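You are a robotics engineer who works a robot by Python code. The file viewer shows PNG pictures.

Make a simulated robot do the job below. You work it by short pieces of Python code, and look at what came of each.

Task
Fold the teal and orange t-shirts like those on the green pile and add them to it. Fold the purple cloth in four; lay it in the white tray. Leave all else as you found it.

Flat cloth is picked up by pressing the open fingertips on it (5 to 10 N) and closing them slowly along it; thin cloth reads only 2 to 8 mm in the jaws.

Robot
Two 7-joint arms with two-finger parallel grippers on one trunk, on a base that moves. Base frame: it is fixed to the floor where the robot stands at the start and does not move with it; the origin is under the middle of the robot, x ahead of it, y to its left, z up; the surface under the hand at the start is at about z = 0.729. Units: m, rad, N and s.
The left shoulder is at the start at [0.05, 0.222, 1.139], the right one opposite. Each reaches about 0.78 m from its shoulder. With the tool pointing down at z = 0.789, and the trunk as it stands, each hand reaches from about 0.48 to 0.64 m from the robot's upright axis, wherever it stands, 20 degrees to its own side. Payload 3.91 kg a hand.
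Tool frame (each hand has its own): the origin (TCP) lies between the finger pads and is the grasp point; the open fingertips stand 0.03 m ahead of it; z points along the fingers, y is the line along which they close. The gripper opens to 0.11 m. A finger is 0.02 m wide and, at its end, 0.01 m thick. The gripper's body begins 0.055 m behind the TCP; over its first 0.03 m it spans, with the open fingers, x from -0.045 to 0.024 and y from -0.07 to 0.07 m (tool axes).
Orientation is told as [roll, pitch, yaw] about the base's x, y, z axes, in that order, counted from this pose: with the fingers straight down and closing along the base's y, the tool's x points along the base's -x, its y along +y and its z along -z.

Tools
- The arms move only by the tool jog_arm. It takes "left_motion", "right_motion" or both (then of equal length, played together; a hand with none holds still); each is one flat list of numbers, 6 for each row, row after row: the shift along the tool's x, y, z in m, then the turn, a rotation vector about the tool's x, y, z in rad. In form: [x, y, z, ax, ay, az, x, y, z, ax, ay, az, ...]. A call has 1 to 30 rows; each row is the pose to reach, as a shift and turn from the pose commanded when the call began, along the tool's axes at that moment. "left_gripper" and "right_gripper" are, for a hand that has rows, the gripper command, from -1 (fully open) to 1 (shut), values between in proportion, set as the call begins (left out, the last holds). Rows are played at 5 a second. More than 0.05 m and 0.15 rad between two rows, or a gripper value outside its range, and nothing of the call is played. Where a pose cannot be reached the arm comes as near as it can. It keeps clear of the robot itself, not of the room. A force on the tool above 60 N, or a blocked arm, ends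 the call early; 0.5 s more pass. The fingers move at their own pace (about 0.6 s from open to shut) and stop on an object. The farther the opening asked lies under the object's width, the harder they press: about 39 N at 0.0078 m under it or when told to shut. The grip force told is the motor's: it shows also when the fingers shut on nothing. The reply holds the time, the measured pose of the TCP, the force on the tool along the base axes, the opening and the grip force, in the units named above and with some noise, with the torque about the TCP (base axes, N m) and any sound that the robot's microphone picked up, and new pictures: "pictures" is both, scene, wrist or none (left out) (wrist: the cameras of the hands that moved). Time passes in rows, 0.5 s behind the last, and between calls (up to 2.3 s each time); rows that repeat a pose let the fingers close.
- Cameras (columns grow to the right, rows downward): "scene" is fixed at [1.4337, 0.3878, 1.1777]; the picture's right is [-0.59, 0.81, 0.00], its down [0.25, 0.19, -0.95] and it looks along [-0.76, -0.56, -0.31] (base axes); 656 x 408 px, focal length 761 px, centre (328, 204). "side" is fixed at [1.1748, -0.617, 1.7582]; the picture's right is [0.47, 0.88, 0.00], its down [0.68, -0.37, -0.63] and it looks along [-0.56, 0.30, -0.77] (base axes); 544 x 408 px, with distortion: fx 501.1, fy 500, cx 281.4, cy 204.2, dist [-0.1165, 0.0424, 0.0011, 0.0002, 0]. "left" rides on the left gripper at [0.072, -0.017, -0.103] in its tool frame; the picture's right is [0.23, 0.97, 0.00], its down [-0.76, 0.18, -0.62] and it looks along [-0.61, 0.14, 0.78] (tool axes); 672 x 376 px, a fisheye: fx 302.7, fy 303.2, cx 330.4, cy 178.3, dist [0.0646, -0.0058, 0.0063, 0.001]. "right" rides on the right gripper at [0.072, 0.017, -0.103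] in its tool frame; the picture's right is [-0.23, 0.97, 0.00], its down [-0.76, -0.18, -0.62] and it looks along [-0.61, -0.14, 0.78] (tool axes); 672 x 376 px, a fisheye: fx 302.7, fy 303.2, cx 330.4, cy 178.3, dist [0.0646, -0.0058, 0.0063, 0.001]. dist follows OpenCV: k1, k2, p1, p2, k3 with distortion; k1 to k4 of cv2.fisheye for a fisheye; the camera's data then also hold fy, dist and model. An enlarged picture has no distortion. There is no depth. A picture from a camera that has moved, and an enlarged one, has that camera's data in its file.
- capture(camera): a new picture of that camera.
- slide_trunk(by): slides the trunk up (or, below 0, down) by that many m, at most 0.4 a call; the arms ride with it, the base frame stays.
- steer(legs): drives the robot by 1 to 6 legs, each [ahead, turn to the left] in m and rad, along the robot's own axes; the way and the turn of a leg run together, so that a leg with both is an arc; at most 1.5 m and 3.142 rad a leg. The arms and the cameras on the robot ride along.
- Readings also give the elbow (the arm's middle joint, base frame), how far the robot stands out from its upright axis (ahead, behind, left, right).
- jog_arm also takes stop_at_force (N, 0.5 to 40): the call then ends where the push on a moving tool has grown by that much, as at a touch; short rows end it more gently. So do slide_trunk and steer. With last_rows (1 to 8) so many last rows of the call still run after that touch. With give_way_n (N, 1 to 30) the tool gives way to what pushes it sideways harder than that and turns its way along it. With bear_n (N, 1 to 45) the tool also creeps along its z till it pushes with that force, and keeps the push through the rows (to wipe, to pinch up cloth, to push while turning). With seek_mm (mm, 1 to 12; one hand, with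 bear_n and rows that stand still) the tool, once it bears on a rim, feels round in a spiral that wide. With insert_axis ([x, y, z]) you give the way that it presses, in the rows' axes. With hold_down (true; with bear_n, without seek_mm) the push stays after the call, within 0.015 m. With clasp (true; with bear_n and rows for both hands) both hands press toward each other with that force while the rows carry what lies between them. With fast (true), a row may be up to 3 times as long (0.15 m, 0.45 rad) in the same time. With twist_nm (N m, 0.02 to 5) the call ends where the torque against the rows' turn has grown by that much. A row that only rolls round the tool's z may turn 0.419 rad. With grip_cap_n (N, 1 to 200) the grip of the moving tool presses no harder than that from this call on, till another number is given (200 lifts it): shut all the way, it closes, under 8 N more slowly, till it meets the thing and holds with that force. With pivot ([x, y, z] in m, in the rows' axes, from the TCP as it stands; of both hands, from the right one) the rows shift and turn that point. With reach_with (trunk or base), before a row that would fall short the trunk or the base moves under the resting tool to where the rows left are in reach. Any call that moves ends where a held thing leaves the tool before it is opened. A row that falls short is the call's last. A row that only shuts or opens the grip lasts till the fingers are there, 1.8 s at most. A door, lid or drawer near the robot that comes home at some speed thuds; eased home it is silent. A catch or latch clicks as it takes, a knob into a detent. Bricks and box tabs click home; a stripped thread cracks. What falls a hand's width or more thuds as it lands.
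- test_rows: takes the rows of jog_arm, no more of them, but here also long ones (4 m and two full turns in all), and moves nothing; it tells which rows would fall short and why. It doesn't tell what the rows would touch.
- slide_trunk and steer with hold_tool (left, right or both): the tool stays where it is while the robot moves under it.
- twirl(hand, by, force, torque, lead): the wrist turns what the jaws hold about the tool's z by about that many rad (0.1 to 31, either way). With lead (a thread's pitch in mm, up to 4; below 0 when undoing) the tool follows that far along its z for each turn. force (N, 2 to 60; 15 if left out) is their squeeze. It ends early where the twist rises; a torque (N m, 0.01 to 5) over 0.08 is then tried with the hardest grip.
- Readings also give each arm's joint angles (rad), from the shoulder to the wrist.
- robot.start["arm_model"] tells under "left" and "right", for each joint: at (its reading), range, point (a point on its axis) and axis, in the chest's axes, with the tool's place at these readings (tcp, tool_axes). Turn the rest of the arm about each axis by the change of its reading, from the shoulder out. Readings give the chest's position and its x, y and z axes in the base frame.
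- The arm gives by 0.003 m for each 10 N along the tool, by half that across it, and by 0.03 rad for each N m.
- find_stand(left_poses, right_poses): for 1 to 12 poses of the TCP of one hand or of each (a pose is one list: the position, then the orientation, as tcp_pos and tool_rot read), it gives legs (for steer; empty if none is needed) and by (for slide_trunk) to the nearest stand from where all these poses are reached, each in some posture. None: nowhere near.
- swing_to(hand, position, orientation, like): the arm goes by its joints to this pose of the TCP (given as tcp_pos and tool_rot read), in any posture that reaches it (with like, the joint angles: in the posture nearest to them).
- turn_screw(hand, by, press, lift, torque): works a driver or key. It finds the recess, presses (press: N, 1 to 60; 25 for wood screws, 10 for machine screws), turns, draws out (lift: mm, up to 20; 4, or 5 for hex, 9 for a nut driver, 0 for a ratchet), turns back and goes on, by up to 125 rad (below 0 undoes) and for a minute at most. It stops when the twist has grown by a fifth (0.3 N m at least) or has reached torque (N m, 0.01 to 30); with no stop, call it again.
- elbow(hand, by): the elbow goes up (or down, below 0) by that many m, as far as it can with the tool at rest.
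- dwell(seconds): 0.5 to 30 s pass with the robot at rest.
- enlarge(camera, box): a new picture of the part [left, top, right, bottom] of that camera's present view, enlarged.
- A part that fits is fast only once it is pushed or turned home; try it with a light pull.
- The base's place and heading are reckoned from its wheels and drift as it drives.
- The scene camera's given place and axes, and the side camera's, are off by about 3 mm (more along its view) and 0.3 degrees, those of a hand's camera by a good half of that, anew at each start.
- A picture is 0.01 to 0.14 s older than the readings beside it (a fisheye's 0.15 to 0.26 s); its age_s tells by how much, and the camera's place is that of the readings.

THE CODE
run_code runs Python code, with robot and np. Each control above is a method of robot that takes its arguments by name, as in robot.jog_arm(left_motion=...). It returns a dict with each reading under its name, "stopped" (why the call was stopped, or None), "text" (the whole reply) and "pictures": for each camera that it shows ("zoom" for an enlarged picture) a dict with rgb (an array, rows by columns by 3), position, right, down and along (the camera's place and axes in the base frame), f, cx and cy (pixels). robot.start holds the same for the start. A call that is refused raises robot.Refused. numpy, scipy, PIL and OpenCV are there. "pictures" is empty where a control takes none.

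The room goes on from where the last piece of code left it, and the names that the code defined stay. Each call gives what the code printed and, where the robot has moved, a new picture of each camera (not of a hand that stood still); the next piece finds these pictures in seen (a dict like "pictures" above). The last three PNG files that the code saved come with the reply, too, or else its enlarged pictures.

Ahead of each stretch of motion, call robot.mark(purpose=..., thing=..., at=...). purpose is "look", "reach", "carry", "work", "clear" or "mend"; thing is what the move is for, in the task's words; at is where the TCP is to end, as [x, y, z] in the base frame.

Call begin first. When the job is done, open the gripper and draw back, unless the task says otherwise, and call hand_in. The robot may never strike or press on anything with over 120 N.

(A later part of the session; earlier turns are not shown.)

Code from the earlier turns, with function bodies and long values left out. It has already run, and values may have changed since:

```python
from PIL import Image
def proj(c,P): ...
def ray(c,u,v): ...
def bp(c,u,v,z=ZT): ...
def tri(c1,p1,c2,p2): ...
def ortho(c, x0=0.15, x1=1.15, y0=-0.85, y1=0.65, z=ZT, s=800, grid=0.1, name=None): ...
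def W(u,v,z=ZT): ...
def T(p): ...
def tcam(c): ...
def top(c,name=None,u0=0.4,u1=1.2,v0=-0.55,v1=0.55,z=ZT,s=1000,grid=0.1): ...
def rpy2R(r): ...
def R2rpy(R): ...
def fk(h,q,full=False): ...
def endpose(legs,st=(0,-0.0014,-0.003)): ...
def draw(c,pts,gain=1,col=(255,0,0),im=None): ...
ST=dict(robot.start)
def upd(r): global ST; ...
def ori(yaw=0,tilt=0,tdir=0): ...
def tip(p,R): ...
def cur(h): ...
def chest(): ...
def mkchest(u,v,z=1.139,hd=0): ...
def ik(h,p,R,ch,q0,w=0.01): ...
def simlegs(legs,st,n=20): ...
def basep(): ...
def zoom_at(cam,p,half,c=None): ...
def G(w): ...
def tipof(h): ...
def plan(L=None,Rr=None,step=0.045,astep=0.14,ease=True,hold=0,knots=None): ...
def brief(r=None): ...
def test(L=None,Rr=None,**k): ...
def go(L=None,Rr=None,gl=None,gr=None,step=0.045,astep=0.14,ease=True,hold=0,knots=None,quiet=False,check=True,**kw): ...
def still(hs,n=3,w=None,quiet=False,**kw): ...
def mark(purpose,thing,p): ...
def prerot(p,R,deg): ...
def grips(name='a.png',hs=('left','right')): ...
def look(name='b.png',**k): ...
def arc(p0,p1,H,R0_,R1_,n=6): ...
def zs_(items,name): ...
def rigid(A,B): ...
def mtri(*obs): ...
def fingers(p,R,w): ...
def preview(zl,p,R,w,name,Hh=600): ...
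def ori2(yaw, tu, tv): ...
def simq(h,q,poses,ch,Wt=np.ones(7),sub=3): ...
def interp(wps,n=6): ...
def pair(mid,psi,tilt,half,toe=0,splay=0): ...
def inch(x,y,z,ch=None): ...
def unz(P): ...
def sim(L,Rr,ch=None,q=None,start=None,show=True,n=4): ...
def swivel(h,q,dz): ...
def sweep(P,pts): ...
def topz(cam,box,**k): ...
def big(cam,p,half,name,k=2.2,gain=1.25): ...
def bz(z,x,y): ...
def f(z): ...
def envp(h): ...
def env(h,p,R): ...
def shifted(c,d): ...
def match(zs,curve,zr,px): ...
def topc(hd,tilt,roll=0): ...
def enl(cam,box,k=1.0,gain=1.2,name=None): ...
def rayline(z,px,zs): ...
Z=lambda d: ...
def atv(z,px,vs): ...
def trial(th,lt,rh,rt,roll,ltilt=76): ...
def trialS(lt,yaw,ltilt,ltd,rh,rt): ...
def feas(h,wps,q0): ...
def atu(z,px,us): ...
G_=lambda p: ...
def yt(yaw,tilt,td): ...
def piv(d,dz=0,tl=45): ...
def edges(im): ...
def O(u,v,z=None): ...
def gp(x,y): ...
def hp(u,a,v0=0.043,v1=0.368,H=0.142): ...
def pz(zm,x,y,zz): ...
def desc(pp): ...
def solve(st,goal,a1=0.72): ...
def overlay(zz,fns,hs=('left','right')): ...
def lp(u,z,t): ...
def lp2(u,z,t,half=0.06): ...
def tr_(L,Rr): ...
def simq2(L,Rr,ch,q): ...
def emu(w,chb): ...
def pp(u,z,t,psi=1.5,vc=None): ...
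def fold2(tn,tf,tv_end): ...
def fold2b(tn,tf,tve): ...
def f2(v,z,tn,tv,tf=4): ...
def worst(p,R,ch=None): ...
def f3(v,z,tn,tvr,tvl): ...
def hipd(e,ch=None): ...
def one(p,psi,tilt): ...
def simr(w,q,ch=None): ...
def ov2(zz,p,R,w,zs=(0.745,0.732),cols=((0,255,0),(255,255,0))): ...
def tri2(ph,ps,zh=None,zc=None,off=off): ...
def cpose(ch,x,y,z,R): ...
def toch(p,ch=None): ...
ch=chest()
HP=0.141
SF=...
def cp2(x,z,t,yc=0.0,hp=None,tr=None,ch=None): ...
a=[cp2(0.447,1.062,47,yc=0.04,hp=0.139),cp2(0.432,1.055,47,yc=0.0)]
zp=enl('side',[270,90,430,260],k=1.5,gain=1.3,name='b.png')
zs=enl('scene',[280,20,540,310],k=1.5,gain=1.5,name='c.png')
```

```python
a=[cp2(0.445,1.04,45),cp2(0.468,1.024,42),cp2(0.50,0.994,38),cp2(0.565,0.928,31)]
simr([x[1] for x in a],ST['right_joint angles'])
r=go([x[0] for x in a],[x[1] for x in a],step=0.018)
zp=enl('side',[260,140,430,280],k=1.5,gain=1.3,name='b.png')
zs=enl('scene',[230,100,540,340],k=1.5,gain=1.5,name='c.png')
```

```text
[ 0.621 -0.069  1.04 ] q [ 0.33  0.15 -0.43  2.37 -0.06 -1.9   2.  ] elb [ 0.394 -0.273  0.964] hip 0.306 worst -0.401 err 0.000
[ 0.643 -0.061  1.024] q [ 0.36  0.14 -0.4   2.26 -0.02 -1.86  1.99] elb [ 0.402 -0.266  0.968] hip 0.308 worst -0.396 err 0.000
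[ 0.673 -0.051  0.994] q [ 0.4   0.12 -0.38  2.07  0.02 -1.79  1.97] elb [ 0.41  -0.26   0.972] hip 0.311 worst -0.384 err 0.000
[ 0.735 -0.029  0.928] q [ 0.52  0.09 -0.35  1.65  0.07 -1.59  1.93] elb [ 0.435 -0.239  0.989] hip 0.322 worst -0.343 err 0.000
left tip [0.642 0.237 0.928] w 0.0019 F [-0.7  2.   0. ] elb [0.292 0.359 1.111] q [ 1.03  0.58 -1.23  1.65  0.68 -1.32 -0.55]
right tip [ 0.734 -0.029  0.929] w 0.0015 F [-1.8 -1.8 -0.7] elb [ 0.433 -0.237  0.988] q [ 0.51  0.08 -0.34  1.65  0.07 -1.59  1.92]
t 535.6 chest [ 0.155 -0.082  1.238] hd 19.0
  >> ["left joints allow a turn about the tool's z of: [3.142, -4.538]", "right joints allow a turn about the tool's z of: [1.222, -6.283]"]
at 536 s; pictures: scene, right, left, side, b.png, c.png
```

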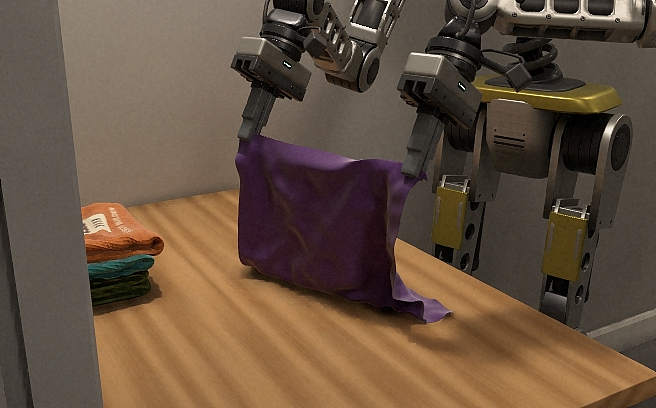

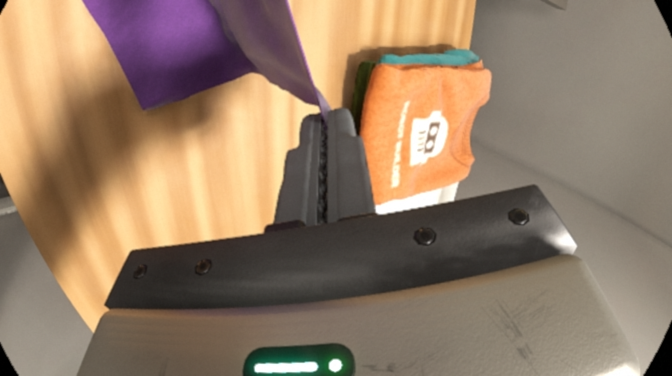

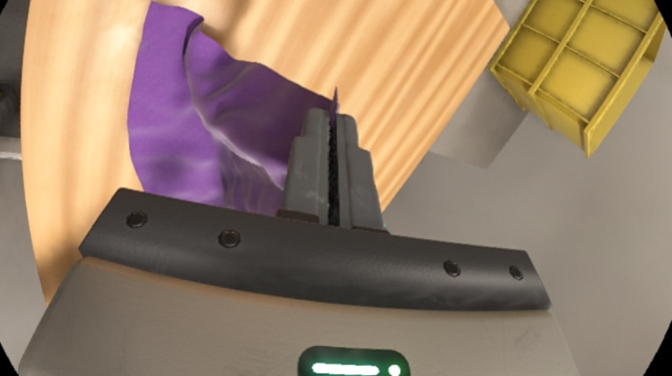

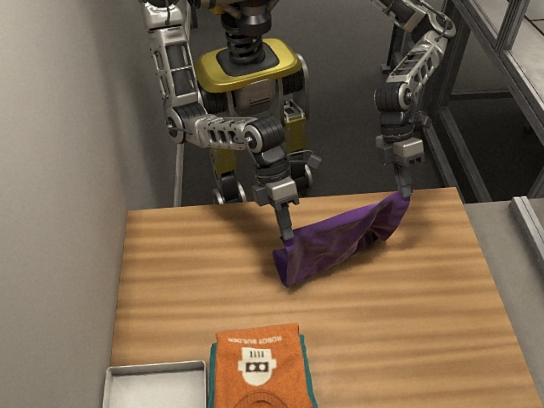

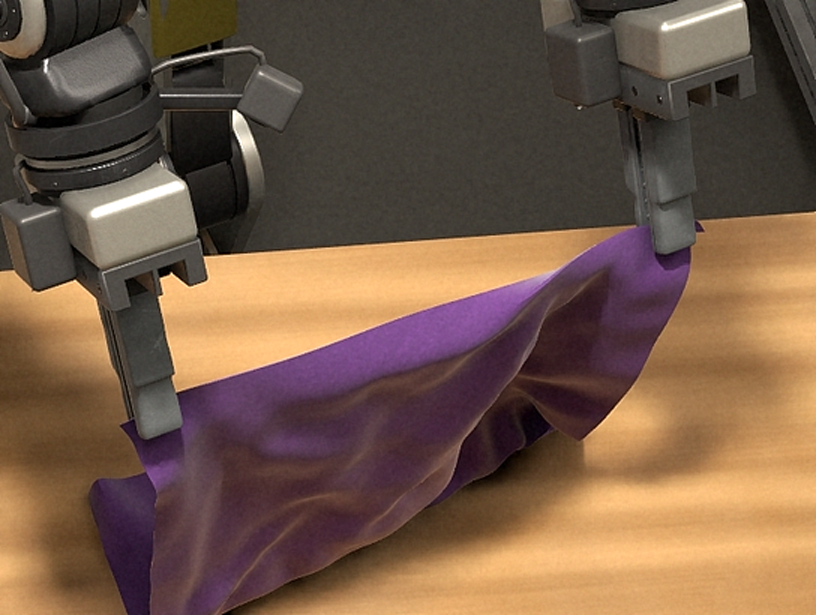

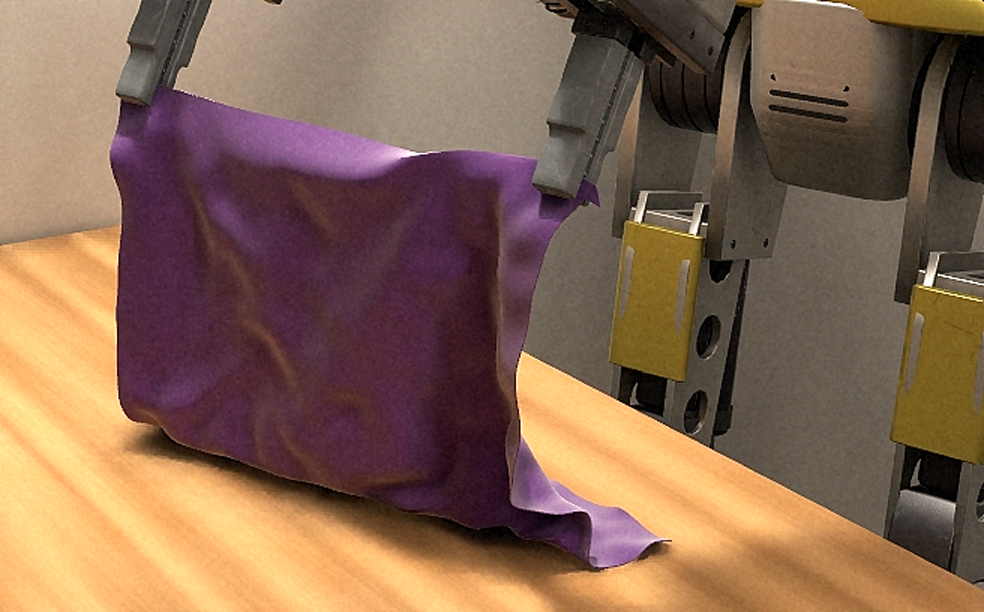

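```python
def cp3(x,z,t,sl=0,tr=None,yc=0.0,hp=None,xr=None,yawr=-90,yawl=-90):
    ch=chest(); hp=hp or HP
    return cpose(ch,x,yc+hp,z,ori2(yawl,t,sl)),cpose(ch,x if xr is None else xr,yc-hp,z,ori2(yawr,t if tr is None else tr,0))
def hc(cam,x,y,z=0.7305,pic=None):
    c=pic or seen[cam]; return toch(T(bp(c,x,y,z)))
print('BR',hc('right',144,110),'BL',hc('left',153,2), 'edge',hc('left',129,130),hc('right',95,20))
a=[cp3(0.63,0.865,27,10),cp3(0.662,0.836,25,14)]
simr([x[1] for x in a],ST['right_joint angles']); sim([x[0] for x in a],None)
r=go([x[0] for x in a],[x[1] for x in a],step=0.02)
zp=enl('side',[260,170,440,320],k=1.5,gain=1.3,name='b.png')
zs=enl('scene',[170,160,500,360],k=1.5,gain=1.5,name='c.png')
```

```text
BR [ 0.464 -0.133  0.73 ] BL [0.491 0.164 0.73 ] edge [0.459 0.034 0.73 ] [ 0.461 -0.034  0.73 ]
[ 0.796 -0.008  0.865] q [ 0.7   0.02 -0.34  1.12  0.09 -1.32  1.87] elb [ 0.469 -0.207  1.021] hip 0.338 worst -0.279 err 0.000
[0.826 0.003 0.836] q [ 0.87 -0.04 -0.33  0.71  0.12 -1.13  1.84] elb [ 0.495 -0.181  1.059] hip 0.354 worst -0.224 err 0.000
left elbow v 0.226..0.346 zmin 1.107 err 0.0000 0.000 end q [ 1.13  0.04 -1.34  0.56  0.68 -1.07 -0.92] elb [0.387 0.226 1.113]
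left tip [0.734 0.269 0.837] w 0.0019 F [0.9 1.2 1. ] elb [0.386 0.227 1.113] q [ 1.12  0.04 -1.32  0.56  0.67 -1.07 -0.92]
right tip [0.827 0.002 0.837] w 0.0015 F [-1.6 -1.  -1.2] elb [ 0.494 -0.18   1.058] q [ 0.86 -0.04 -0.31  0.72  0.1  -1.13  1.83]
t 538.9 chest [ 0.155 -0.082  1.238] hd 19.0
  >> ["left joints allow a turn about the tool's z of: [2.094, -4.189]", "right joints allow a turn about the tool's z of: [1.396, -5.236]"]
at 539 s; pictures: scene, right, left, side, b.png, c.png
```

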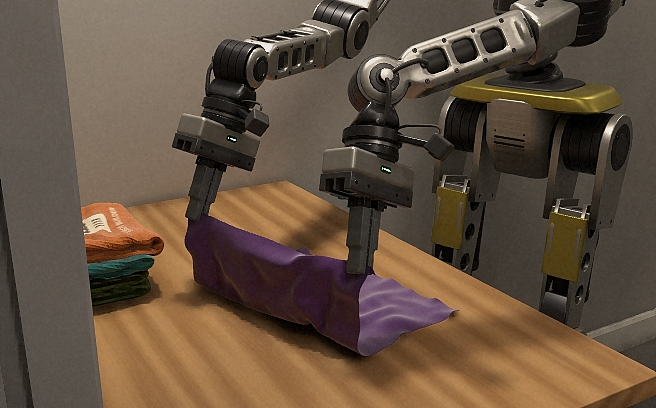

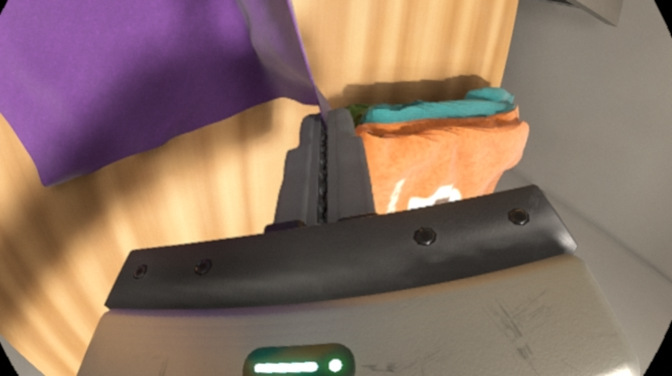

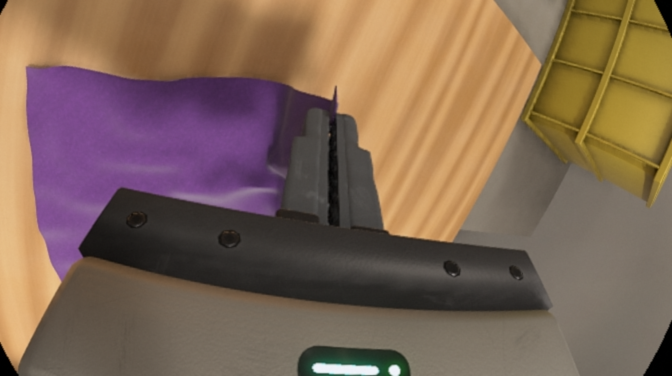

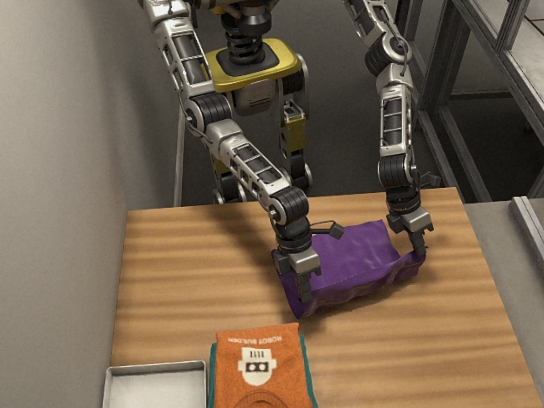

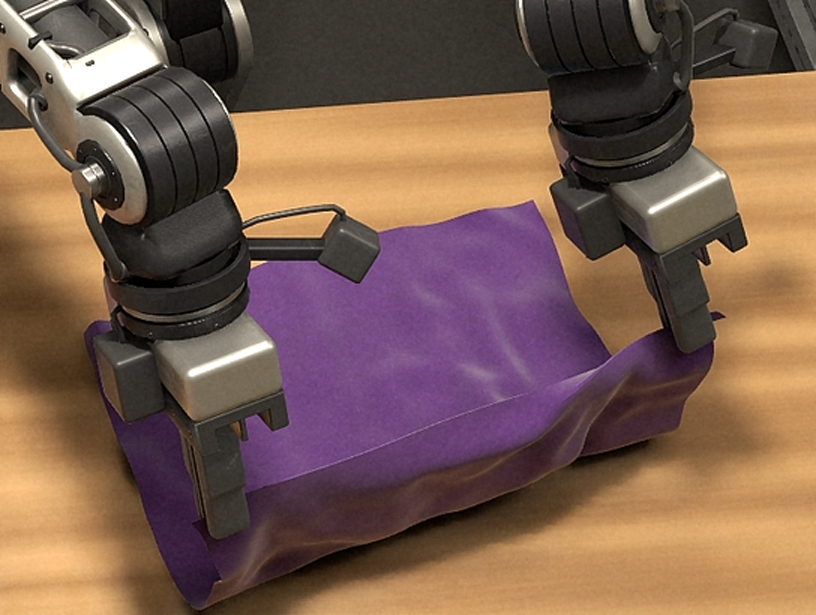

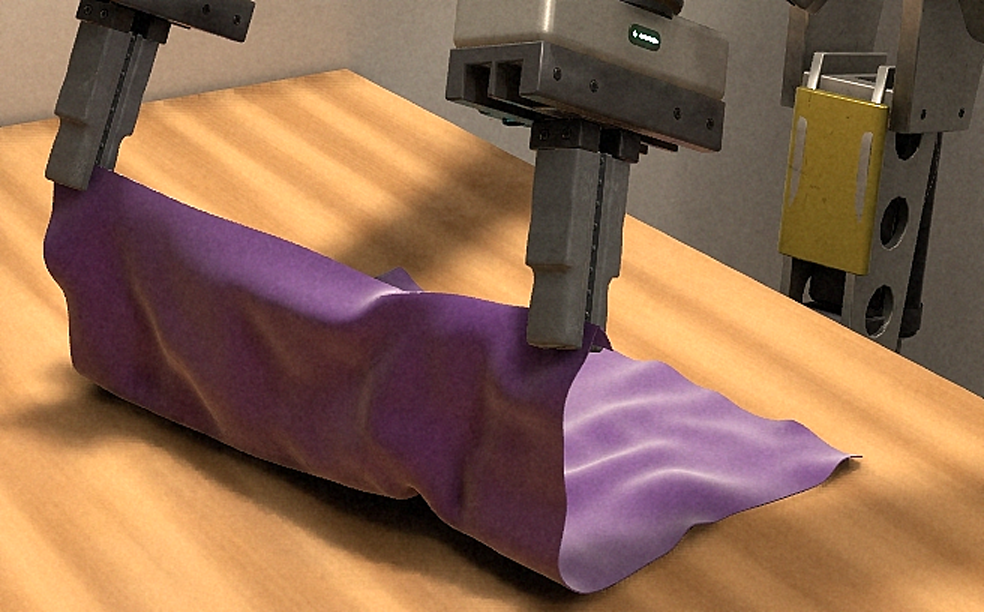

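```python
print('BR',hc('right',45,186,0.732),'edge',hc('right',1,115),hc('right',150,143),hc('right',270,99))
print('BL',hc('left',27,67,0.733),'edge',hc('left',34,180),hc('left',58,272),'side',hc('left',140,79),hc('left',260,79))
print('side cam BL',toch(pz(zp,533,201,0.733)),'tipL',toch(tipof('left')))
ch=chest()
for tr in ((27,30,33,35,36),(27,32,38,42,45)):
    a=[cp3(x,z,t,12,tr=t2) for (x,z,t),t2 in zip([(0.63,0.836,27),(0.58,0.832,32),(0.53,0.803,38),(0.497,0.77,42),(0.474,0.744,45)],tr)]
    simr([x[1] for x in a],ST['right_joint angles']); print()
```

```text
BR [ 0.456 -0.133  0.732] edge [ 0.46  -0.068  0.73 ] [ 0.554 -0.145  0.73 ] [ 0.656 -0.154  0.73 ]
BL [0.481 0.166 0.733] edge [0.466 0.082 0.73 ] [ 0.457 -0.011  0.73 ] side [0.562 0.151 0.73 ] [0.653 0.15  0.73 ]
side cam BL [0.487 0.15  0.733] tipL [0.662 0.141 0.837]
[ 0.796 -0.008  0.836] q [ 0.68  0.   -0.33  1.04  0.07 -1.23  1.87] elb [ 0.464 -0.204  1.018] hip 0.332 worst -0.27 err 0.000
[ 0.749 -0.024  0.832] q [ 0.46  0.05 -0.35  1.37  0.03 -1.29  1.91] elb [ 0.419 -0.235  0.979] hip 0.305 worst -0.317 err 0.000
[ 0.702 -0.041  0.803] q [ 0.25  0.09 -0.37  1.55 -0.04 -1.22  1.96] elb [ 0.369 -0.264  0.955] hip 0.281 worst -0.347 err 0.000
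[ 0.67  -0.052  0.77 ] q [ 0.12  0.11 -0.39  1.59 -0.1  -1.09  2.01] elb [ 0.334 -0.283  0.945] hip 0.269 worst -0.359 err 0.000
[ 0.649 -0.059  0.744] q [ 0.03  0.12 -0.4   1.59 -0.15 -1.    2.05] elb [ 0.311 -0.293  0.942] hip 0.263 worst -0.365 err 0.000

[ 0.796 -0.008  0.836] q [ 0.68  0.   -0.33  1.04  0.07 -1.23  1.87] elb [ 0.464 -0.204  1.018] hip 0.332 worst -0.27 err 0.000
[ 0.749 -0.024  0.832] q [ 0.44  0.06 -0.35  1.39  0.01 -1.26  1.92] elb [ 0.414 -0.238  0.976] hip 0.302 worst -0.321 err 0.000
[ 0.702 -0.041  0.803] q [ 0.2   0.1  -0.38  1.58 -0.09 -1.12  2.  ] elb [ 0.355 -0.272  0.95 ] hip 0.277 worst -0.353 err 0.000
[ 0.67  -0.052  0.77 ] q [ 0.05  0.12 -0.4   1.61 -0.2  -0.94  2.07] elb [ 0.315 -0.291  0.942] hip 0.264 worst -0.366 err 0.000
[ 0.649 -0.059  0.744] q [-0.05  0.12 -0.4   1.59 -0.3  -0.79  2.14] elb [ 0.288 -0.3    0.941] hip 0.255 worst -0.371 err 0.000
at 539 s; pictures: none, as the robot has not moved
```

```python
for yr,tr,yc in ((-90,(26,28,30,30,30),0.005),(-80,(26,28,31,33,35),0.005),(-75,(27,30,33,36,38),0.005)):
    a=[cp3(x,z,t,12,tr=t2,yc=yc,yawr=-90+(yr+90)*k) for (x,z,t),t2,k in zip([(0.63,0.836,27),(0.58,0.832,32),(0.525,0.803,38),(0.49,0.77,42),(0.466,0.742,45)],tr,(0.3,0.7,1,1,1))]
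    simr([x[1] for x in a],ST['right_joint angles']); print()
for dz in (0.005,0.01):
    q=swivel('right',ST['right_joint angles'],dz); print('swivel',dz,q.round(2))
    a=[cp3(x,z,t,12,tr=t2,yc=0.005) for (x,z,t),t2 in zip([(0.63,0.836,27),(0.58,0.832,32),(0.525,0.803,38),(0.49,0.77,42),(0.466,0.742,45)],(27,30,34,37,40))]
    simr([x[1] for x in a],q); print()
```

```text
[ 0.794 -0.003  0.836] q [ 0.7  -0.01 -0.33  1.01  0.07 -1.25  1.87] elb [ 0.466 -0.199  1.022] hip 0.333 worst -0.264 err 0.000
[ 0.747 -0.02   0.832] q [ 0.49  0.04 -0.35  1.34  0.04 -1.33  1.91] elb [ 0.424 -0.228  0.983] hip 0.306 worst -0.31 err 0.000
[ 0.695 -0.038  0.803] q [ 0.27  0.08 -0.37  1.54 -0.02 -1.28  1.96] elb [ 0.373 -0.259  0.956] hip 0.281 worst -0.342 err 0.000
[ 0.662 -0.049  0.77 ] q [ 0.15  0.1  -0.39  1.59 -0.06 -1.2   1.99] elb [ 0.342 -0.276  0.947] hip 0.269 worst -0.353 err 0.000
[ 0.64  -0.057  0.742] q [ 0.07  0.11 -0.4   1.58 -0.09 -1.12  2.02] elb [ 0.321 -0.286  0.943] hip 0.263 worst -0.359 err 0.000

[ 0.794 -0.003  0.836] q [ 0.7  -0.   -0.34  1.01  0.08 -1.24  1.82] elb [ 0.467 -0.2    1.022] hip 0.334 worst -0.264 err 0.000
[ 0.747 -0.02   0.832] q [ 0.5   0.06 -0.38  1.34  0.06 -1.32  1.81] elb [ 0.427 -0.233  0.985] hip 0.312 worst -0.31 err 0.000
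[ 0.695 -0.038  0.803] q [ 0.28  0.12 -0.42  1.55 -0.   -1.26  1.83] elb [ 0.377 -0.269  0.957] hip 0.291 worst -0.343 err 0.000
[ 0.662 -0.049  0.77 ] q [ 0.14  0.15 -0.44  1.6  -0.07 -1.15  1.89] elb [ 0.341 -0.289  0.947] hip 0.279 worst -0.357 err 0.000
[ 0.64  -0.057  0.742] q [ 0.04  0.16 -0.46  1.6  -0.14 -1.03  1.94] elb [ 0.316 -0.301  0.943] hip 0.272 worst -0.364 err 0.000

[ 0.794 -0.003  0.836] q [ 0.69  0.   -0.35  1.03  0.08 -1.23  1.81] elb [ 0.465 -0.203  1.019] hip 0.333 worst -0.267 err 0.000
[ 0.747 -0.02   0.832] q [ 0.48  0.08 -0.4   1.37  0.05 -1.29  1.77] elb [ 0.424 -0.239  0.982] hip 0.312 worst -0.314 err 0.000
[ 0.695 -0.038  0.803] q [ 0.26  0.15 -0.45  1.57 -0.01 -1.23  1.78] elb [ 0.376 -0.277  0.957] hip 0.295 worst -0.346 err 0.000
[ 0.662 -0.049  0.77 ] q [ 0.12  0.17 -0.47  1.62 -0.1  -1.09  1.85] elb [ 0.338 -0.298  0.947] hip 0.283 worst -0.36 err 0.000
[ 0.64  -0.057  0.742] q [ 0.02  0.18 -0.48  1.6  -0.18 -0.97  1.91] elb [ 0.313 -0.309  0.944] hip 0.277 worst -0.367 err 0.000

swivel 0.005 [ 0.88  0.01 -0.44  0.72  0.2  -1.12  1.88]
[ 0.794 -0.003  0.836] q [ 0.71  0.06 -0.46  1.03  0.17 -1.22  1.95] elb [ 0.474 -0.215  1.024] hip 0.346 worst -0.267 err 0.000
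[ 0.747 -0.02   0.832] q [ 0.5   0.13 -0.47  1.37  0.11 -1.29  2.02] elb [ 0.434 -0.251  0.986] hip 0.327 worst -0.314 err 0.000
[ 0.695 -0.038  0.803] q [ 0.28  0.19 -0.5   1.58  0.01 -1.21  2.1 ] elb [ 0.382 -0.288  0.96 ] hip 0.307 worst -0.347 err 0.000
[ 0.662 -0.049  0.77 ] q [ 0.13  0.22 -0.53  1.62 -0.1  -1.07  2.18] elb [ 0.345 -0.309  0.95 ] hip 0.296 worst -0.361 err 0.000
[ 0.64  -0.057  0.742] q [ 0.03  0.22 -0.54  1.61 -0.21 -0.93  2.25] elb [ 0.318 -0.32   0.946] hip 0.288 worst -0.368 err 0.000

swivel 0.01 [ 0.9   0.05 -0.59  0.72  0.32 -1.11  1.94]
[ 0.794 -0.003  0.836] q [ 0.75  0.13 -0.61  1.03  0.28 -1.21  2.04] elb [ 0.486 -0.23   1.032] hip 0.363 worst -0.267 err 0.000
[ 0.747 -0.02   0.832] q [ 0.56  0.22 -0.62  1.37  0.21 -1.27  2.14] elb [ 0.453 -0.271  0.998] hip 0.353 worst -0.314 err 0.000
[ 0.695 -0.038  0.803] q [ 0.35  0.3  -0.65  1.58  0.08 -1.2   2.24] elb [ 0.407 -0.31   0.972] hip 0.340 worst -0.347 err 0.000
[ 0.662 -0.049  0.77 ] q [ 0.21  0.33 -0.68  1.62 -0.04 -1.08  2.33] elb [ 0.373 -0.33   0.961] hip 0.330 worst -0.361 err 0.000
[ 0.64  -0.057  0.742] q [ 0.11  0.33 -0.69  1.61 -0.18 -0.96  2.42] elb [ 0.347 -0.34   0.955] hip 0.322 worst -0.368 err 0.000
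at 539 s; pictures: none, as the robot has not moved
```

```python
a=[cp3(x+dx,z,t,12,tr=t2,yc=yc,xr=x,yawr=yw) for x,z,t,t2,yw,dx,yc in [(0.63,0.836,27,26,-87,0.002,0.002),(0.58,0.831,32,28,-83,0.005,0.005),(0.525,0.802,38,31,-80,0.009,0.007),(0.49,0.769,42,33,-80,0.012,0.008)]]
simr([x[1] for x in a],ST['right_joint angles']); sim([x[0] for x in a],None)
r=go([x[0] for x in a],[x[1] for x in a],step=0.022)
zp=enl('side',[260,170,440,320],k=1.5,gain=1.3,name='b.png')
zs=enl('scene',[200,180,500,380],k=1.5,gain=1.5,name='c.png')
zR=enl('right',[200,0,450,200],k=1.0,gain=1.3); zL=enl('left',[200,0,450,200],k=1.0,gain=1.3)
Image.fromarray(np.hstack([zL['im'],zR['im']])).save('a.png')
```

```text
[ 0.795 -0.006  0.836] q [ 0.7   0.   -0.34  1.01  0.09 -1.25  1.82] elb [ 0.467 -0.202  1.022] hip 0.335 worst -0.266 err 0.000
[ 0.747 -0.02   0.831] q [ 0.49  0.06 -0.38  1.34  0.06 -1.32  1.81] elb [ 0.427 -0.233  0.985] hip 0.312 worst -0.309 err 0.000
[ 0.695 -0.036  0.802] q [ 0.28  0.12 -0.42  1.55 -0.01 -1.26  1.84] elb [ 0.377 -0.268  0.957] hip 0.290 worst -0.341 err 0.000
[ 0.661 -0.046  0.769] q [ 0.14  0.14 -0.45  1.6  -0.08 -1.15  1.89] elb [ 0.341 -0.287  0.947] hip 0.277 worst -0.355 err 0.000
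left elbow v 0.242..0.328 zmin 1.040 err 0.0000 0.000 end q [ 0.74  0.52 -1.51  1.55  0.02 -1.19 -0.2 ] elb [0.258 0.326 1.04 ]
left tip [0.579 0.225 0.77 ] w 0.0019 F [2.2 0.1 0.4] elb [0.26  0.328 1.042] q [ 0.75  0.52 -1.53  1.55  0.02 -1.19 -0.2 ]
right tip [ 0.661 -0.046  0.769] w 0.0015 F [-2.1 -1.  -1.2] elb [ 0.346 -0.29   0.948] q [ 0.15  0.16 -0.47  1.6  -0.07 -1.15  1.92]
t 542.0 chest [ 0.155 -0.082  1.238] hd 19.0
  >> ["left joints allow a turn about the tool's z of: [3.491, -3.665]", "right joints allow a turn about the tool's z of: [0.698, -6.283]"]
at 542 s; pictures: scene, right, left, side, b.png, c.png, a.png
```

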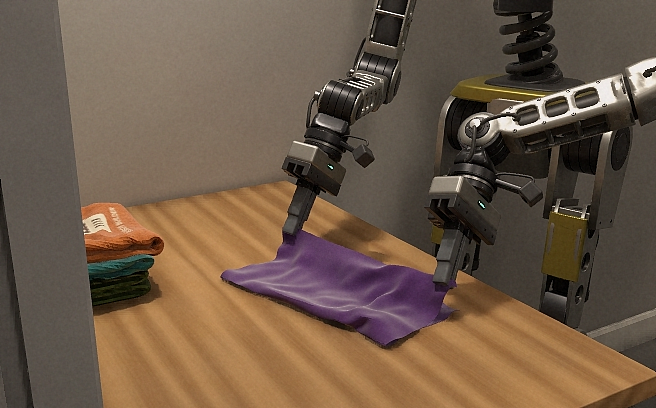

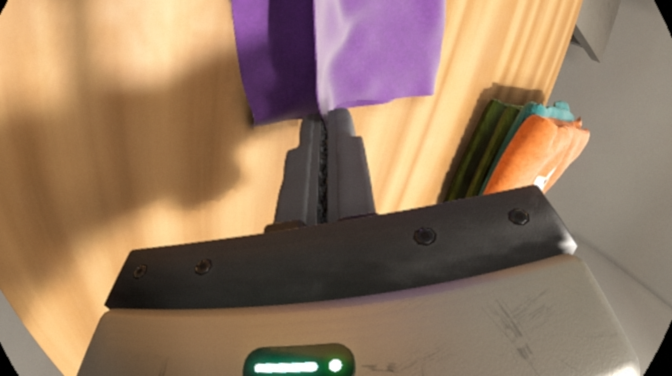

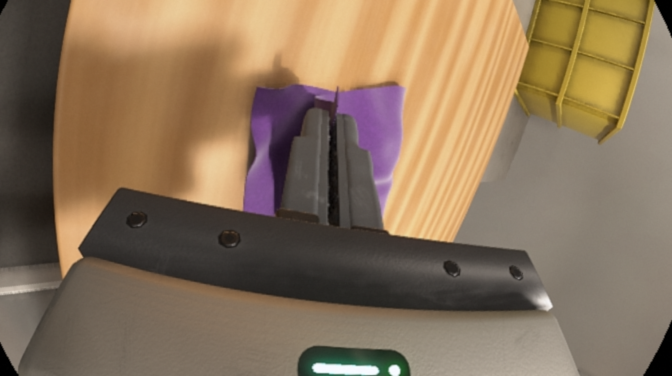

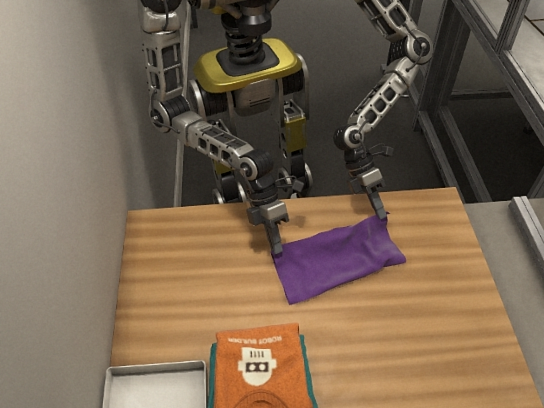

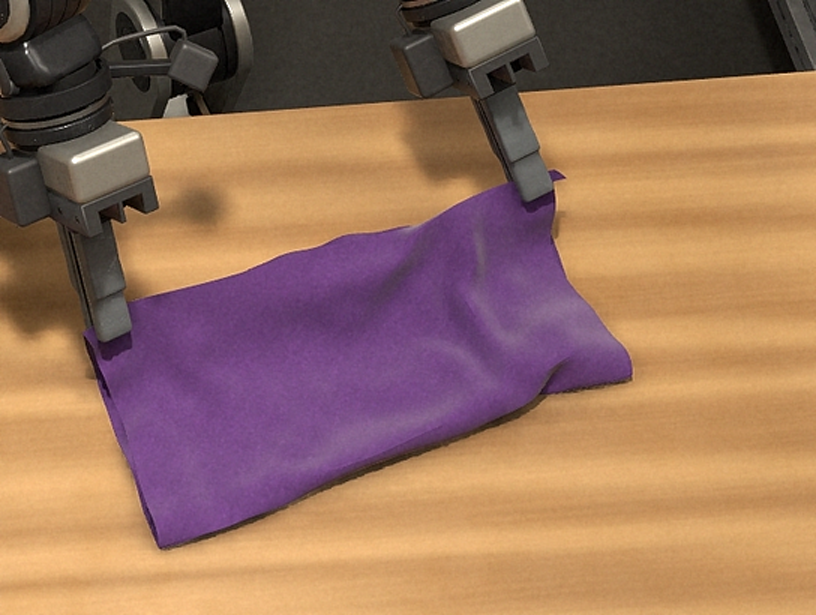

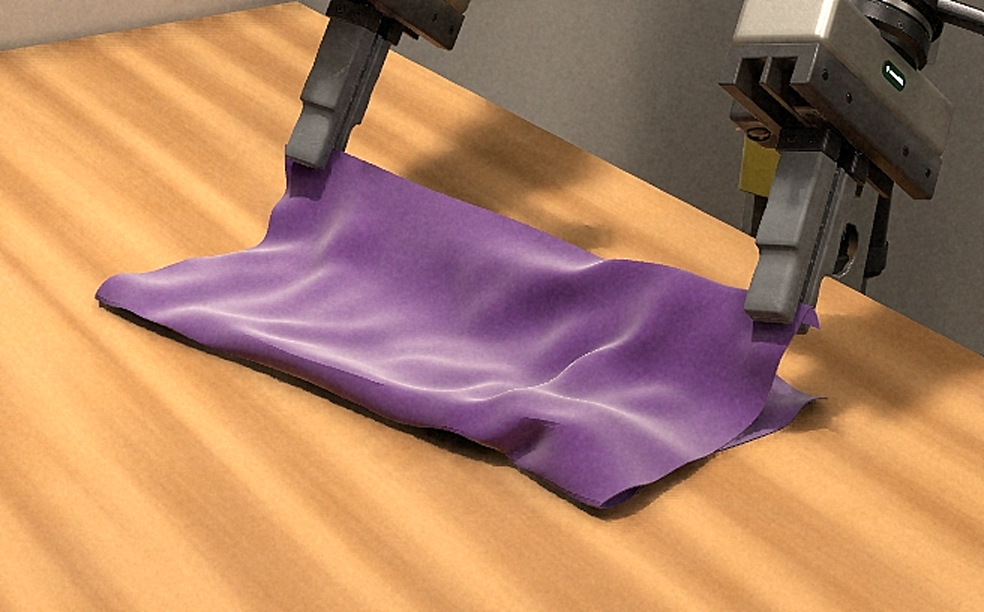

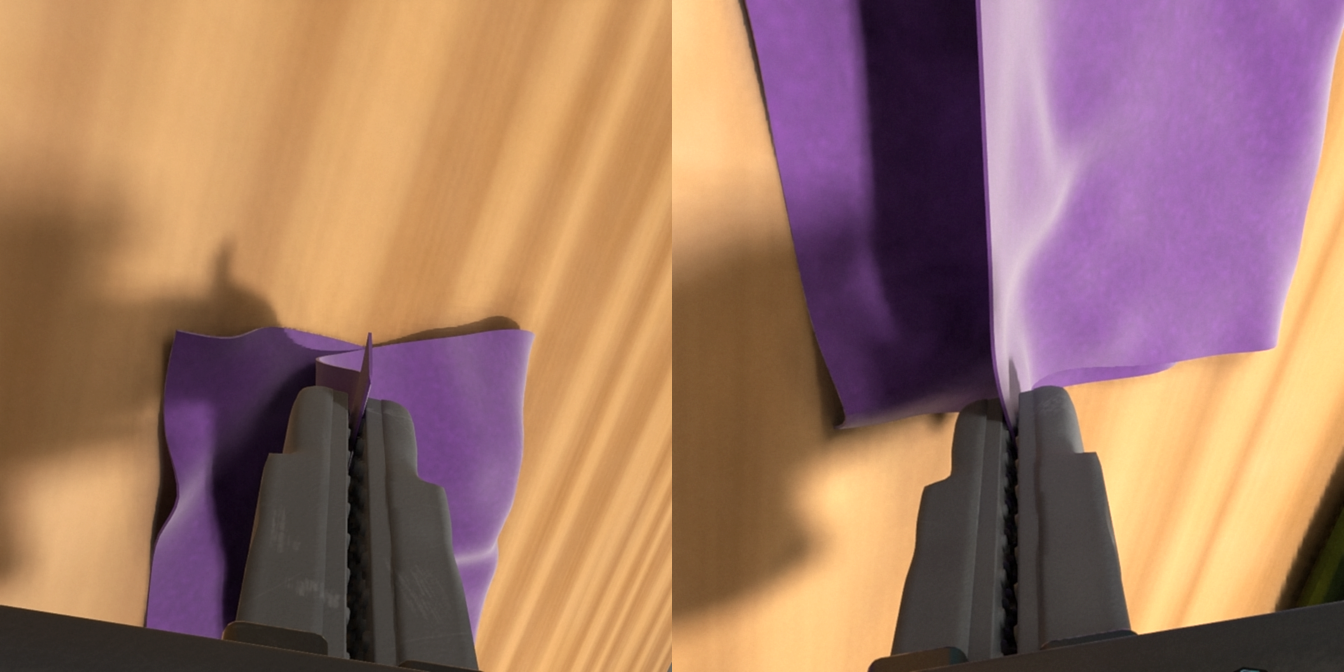

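```python
def hz(z,x,y,zz=0.731): return toch(pz(z,x,y,zz))
print('BR',hz(zR,840-672,428,0.733),'edge',hz(zR,815-672,330),hz(zR,790-672,210),hz(zR,745-672,5),'side',hz(zR,940-672,412),hz(zR,1160-672,372),'foldR',hz(zR,1277-672,347,0.734))
print('BL',hz(zL,177,331,0.734),'edge',hz(zL,165,420),hz(zL,150,600),'side',hz(zL,275,328),hz(zL,380,343),'foldL',hz(zL,533,331,0.735))
print(toch(tipof('left')),toch(tipof('right')))
pL,RL=cur('left'); c,p=bz(zL,370,333); d=T(ray(c,*p)); o=T(c['position']); n=RL[:,1]; t_=((pL-o)@n)/(d@n); print('corner L',toch(o+t_*d))
print('cornL',mtri(bz(zp,566,179),bz(zs,820,328)),'tipL',mtri(bz(zp,537,190),bz(zs,768,315)),tipof('left'))
```

```text
BR [ 0.461 -0.135  0.733] edge [ 0.462 -0.112  0.731] [ 0.463 -0.088  0.731] [ 0.464 -0.056  0.731] side [ 0.489 -0.142  0.731] [ 0.566 -0.153  0.731] foldR [ 0.616 -0.157  0.734]
BL [0.481 0.167 0.734] edge [0.479 0.146 0.731] [0.472 0.098 0.731] side [0.511 0.164 0.731] [0.55  0.157 0.731] foldL [0.623 0.155 0.735]
[0.501 0.15  0.77 ] [ 0.49  -0.132  0.769]
corner L [0.506 0.172 0.769]
cornL (array([0.577, 0.233, 0.772]), [0.0019, 0.0019]) tipL (array([0.586, 0.212, 0.773]), [0.0004, 0.0004]) [0.579 0.225 0.77 ]
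at 542 s; pictures: none, as the robot has not moved
```

```python
ch=chest()
L1=cpose(ch,0.478,0.149,0.7465,ori2(-90,45,12)); R1=cpose(ch,0.467,-0.131,0.744,ori2(-80,35,0))
simr([R1],ST['right_joint angles'])
r=go([L1],[R1],step=0.015,quiet=True)
zR=enl('right',[200,0,450,200],k=1.0,gain=1.3); zL=enl('left',[200,0,450,200],k=1.0,gain=1.3)
Image.fromarray(np.hstack([zL['im'],zR['im']])).save('a.png')
zs=enl('scene',[200,180,500,380],k=1.5,gain=1.5,name='c.png')
zp=enl('side',[260,170,440,320],k=1.5,gain=1.3,name='b.png')
brief(r)
```

```text
[ 0.639 -0.052  0.744] q [ 0.06  0.17 -0.49  1.6  -0.14 -1.04  1.97] elb [ 0.321 -0.302  0.944] hip 0.276 worst -0.36 err 0.000
left tip [0.557 0.216 0.746] w 0.0019 F [0.2 1.  1.3] elb [0.245 0.323 1.03 ] q [ 0.68  0.52 -1.58  1.54 -0.13 -1.17 -0.07]
right tip [ 0.639 -0.052  0.744] w 0.0015 F [-3.  -1.9 -0.1] elb [ 0.321 -0.301  0.945] q [ 0.06  0.17 -0.48  1.6  -0.13 -1.04  1.96]
t 543.3 chest [ 0.155 -0.082  1.238] hd 19.0
  >> ["left joints allow a turn about the tool's z of: [3.665, -3.665]", "right joints allow a turn about the tool's z of: [0.524, -6.283]"]
at 543 s; pictures: scene, right, left, side, a.png, c.png, b.png
```

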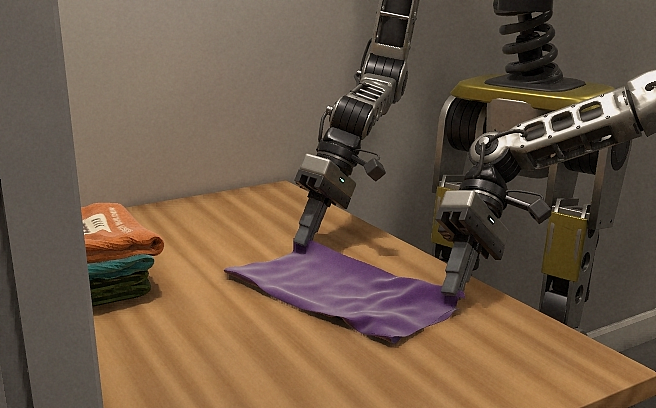

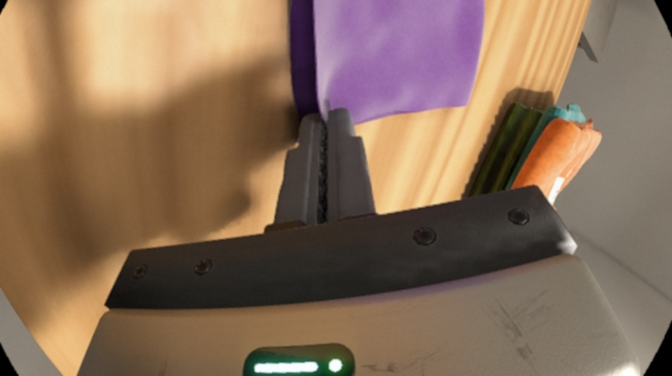

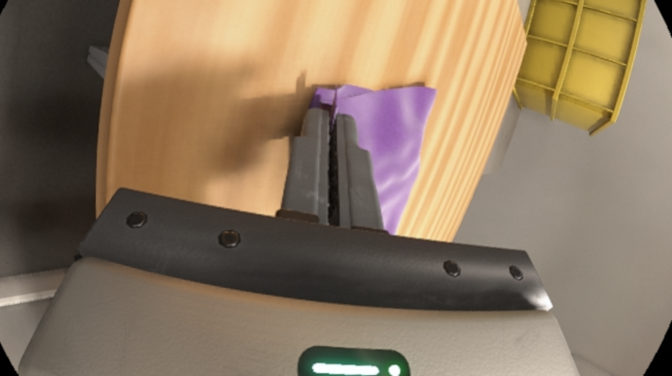

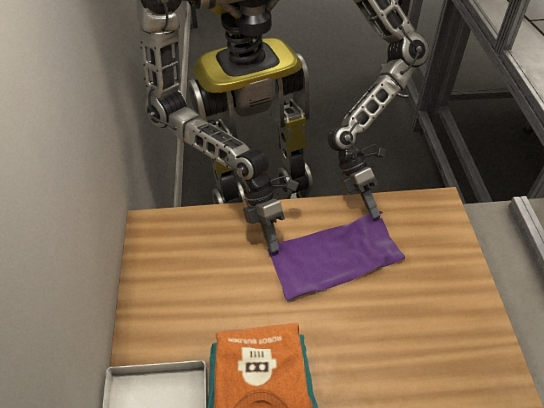

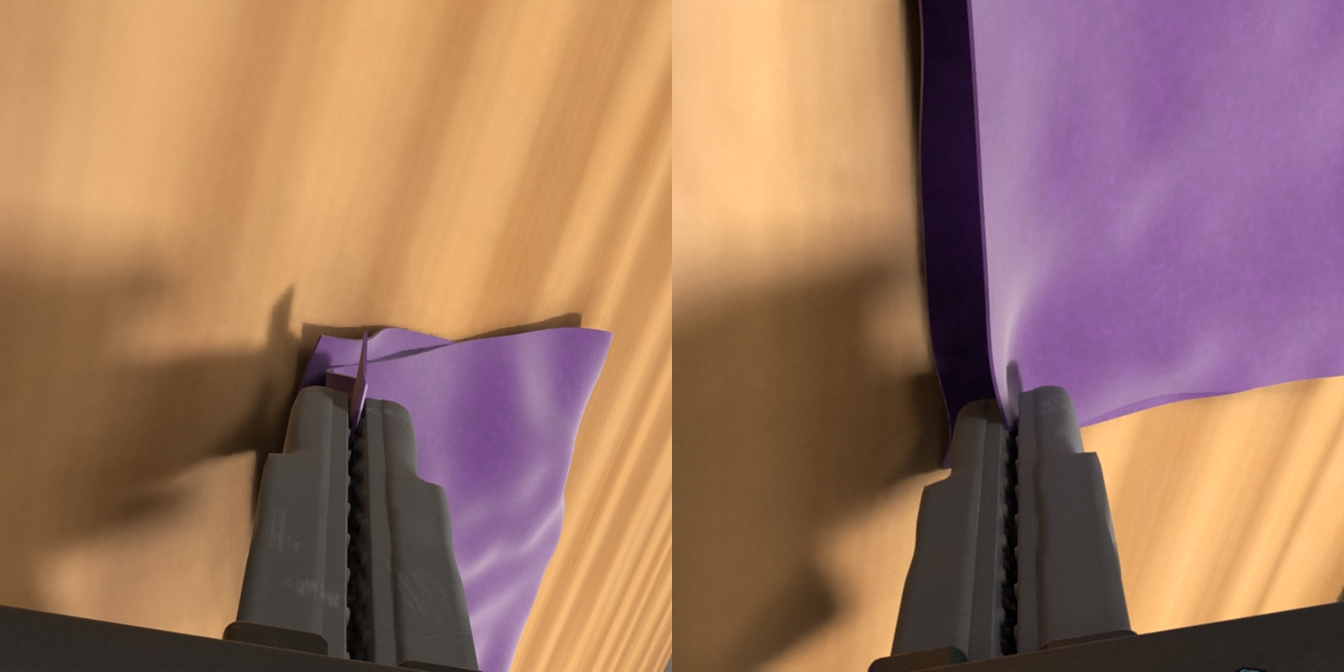

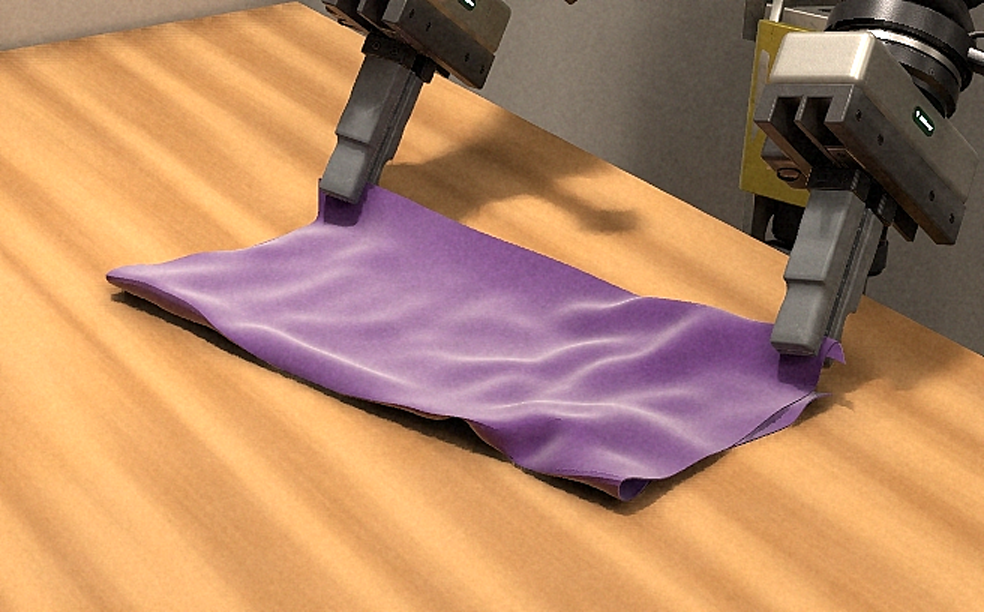

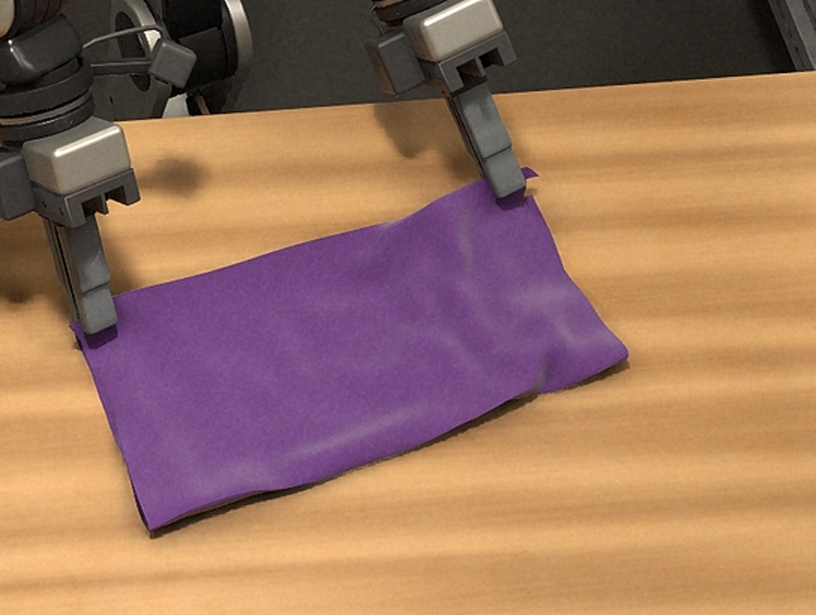

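```python
ch=chest()
L1=cpose(ch,0.486,0.150,0.7455,ori2(-90,45,12)); R1=cpose(ch,0.472,-0.131,0.743,ori2(-80,35,0))
r=go([L1],[R1],step=0.015,ease=False,quiet=True)
mark('clear','purple cloth',inch(0.46,0,0.78))
wL=[cpose(ch,0.470,0.152,0.753,ori2(-90,45,12)),cpose(ch,0.455,0.155,0.775,ori2(-92,38,10))]
wR=[cpose(ch,0.458,-0.132,0.752,ori2(-79,34,0)),cpose(ch,0.447,-0.132,0.775,ori2(-72,28,0))]
simr(wR,ST['right_joint angles'])
r=go(wL,wR,gl=0.016,gr=0.016,step=0.012)
zs=enl('scene',[200,180,500,380],k=1.5,gain=1.5,name='c.png')
zp=enl('side',[260,170,440,320],k=1.5,gain=1.3,name='b.png')
```

```text
[ 0.631 -0.056  0.752] q [ 0.04  0.18 -0.49  1.65 -0.13 -1.09  1.94] elb [ 0.317 -0.307  0.945] hip 0.277 worst -0.366 err 0.000
[ 0.62  -0.059  0.775] q [ 0.09  0.21 -0.51  1.74 -0.02 -1.29  1.81] elb [ 0.334 -0.311  0.948] hip 0.291 worst -0.37 err 0.000
left tip [0.533 0.214 0.775] w 0.0161 F [-0.2  2.4 -1. ] elb [0.238 0.346 1.047] q [ 0.72  0.61 -1.55  1.74  0.06 -1.26 -0.19]
right tip [ 0.62  -0.059  0.775] w 0.0158 F [-0.9 -1.2 -1.4] elb [ 0.337 -0.313  0.949] q [ 0.1   0.22 -0.52  1.74 -0.01 -1.29  1.82]
t 545.5 chest [ 0.155 -0.082  1.238] hd 19.0
  >> ["left joints allow a turn about the tool's z of: [3.491, -3.84]", "right joints allow a turn about the tool's z of: [0.698, -6.283]"]
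at 545 s; pictures: scene, right, left, side, c.png, b.png
```

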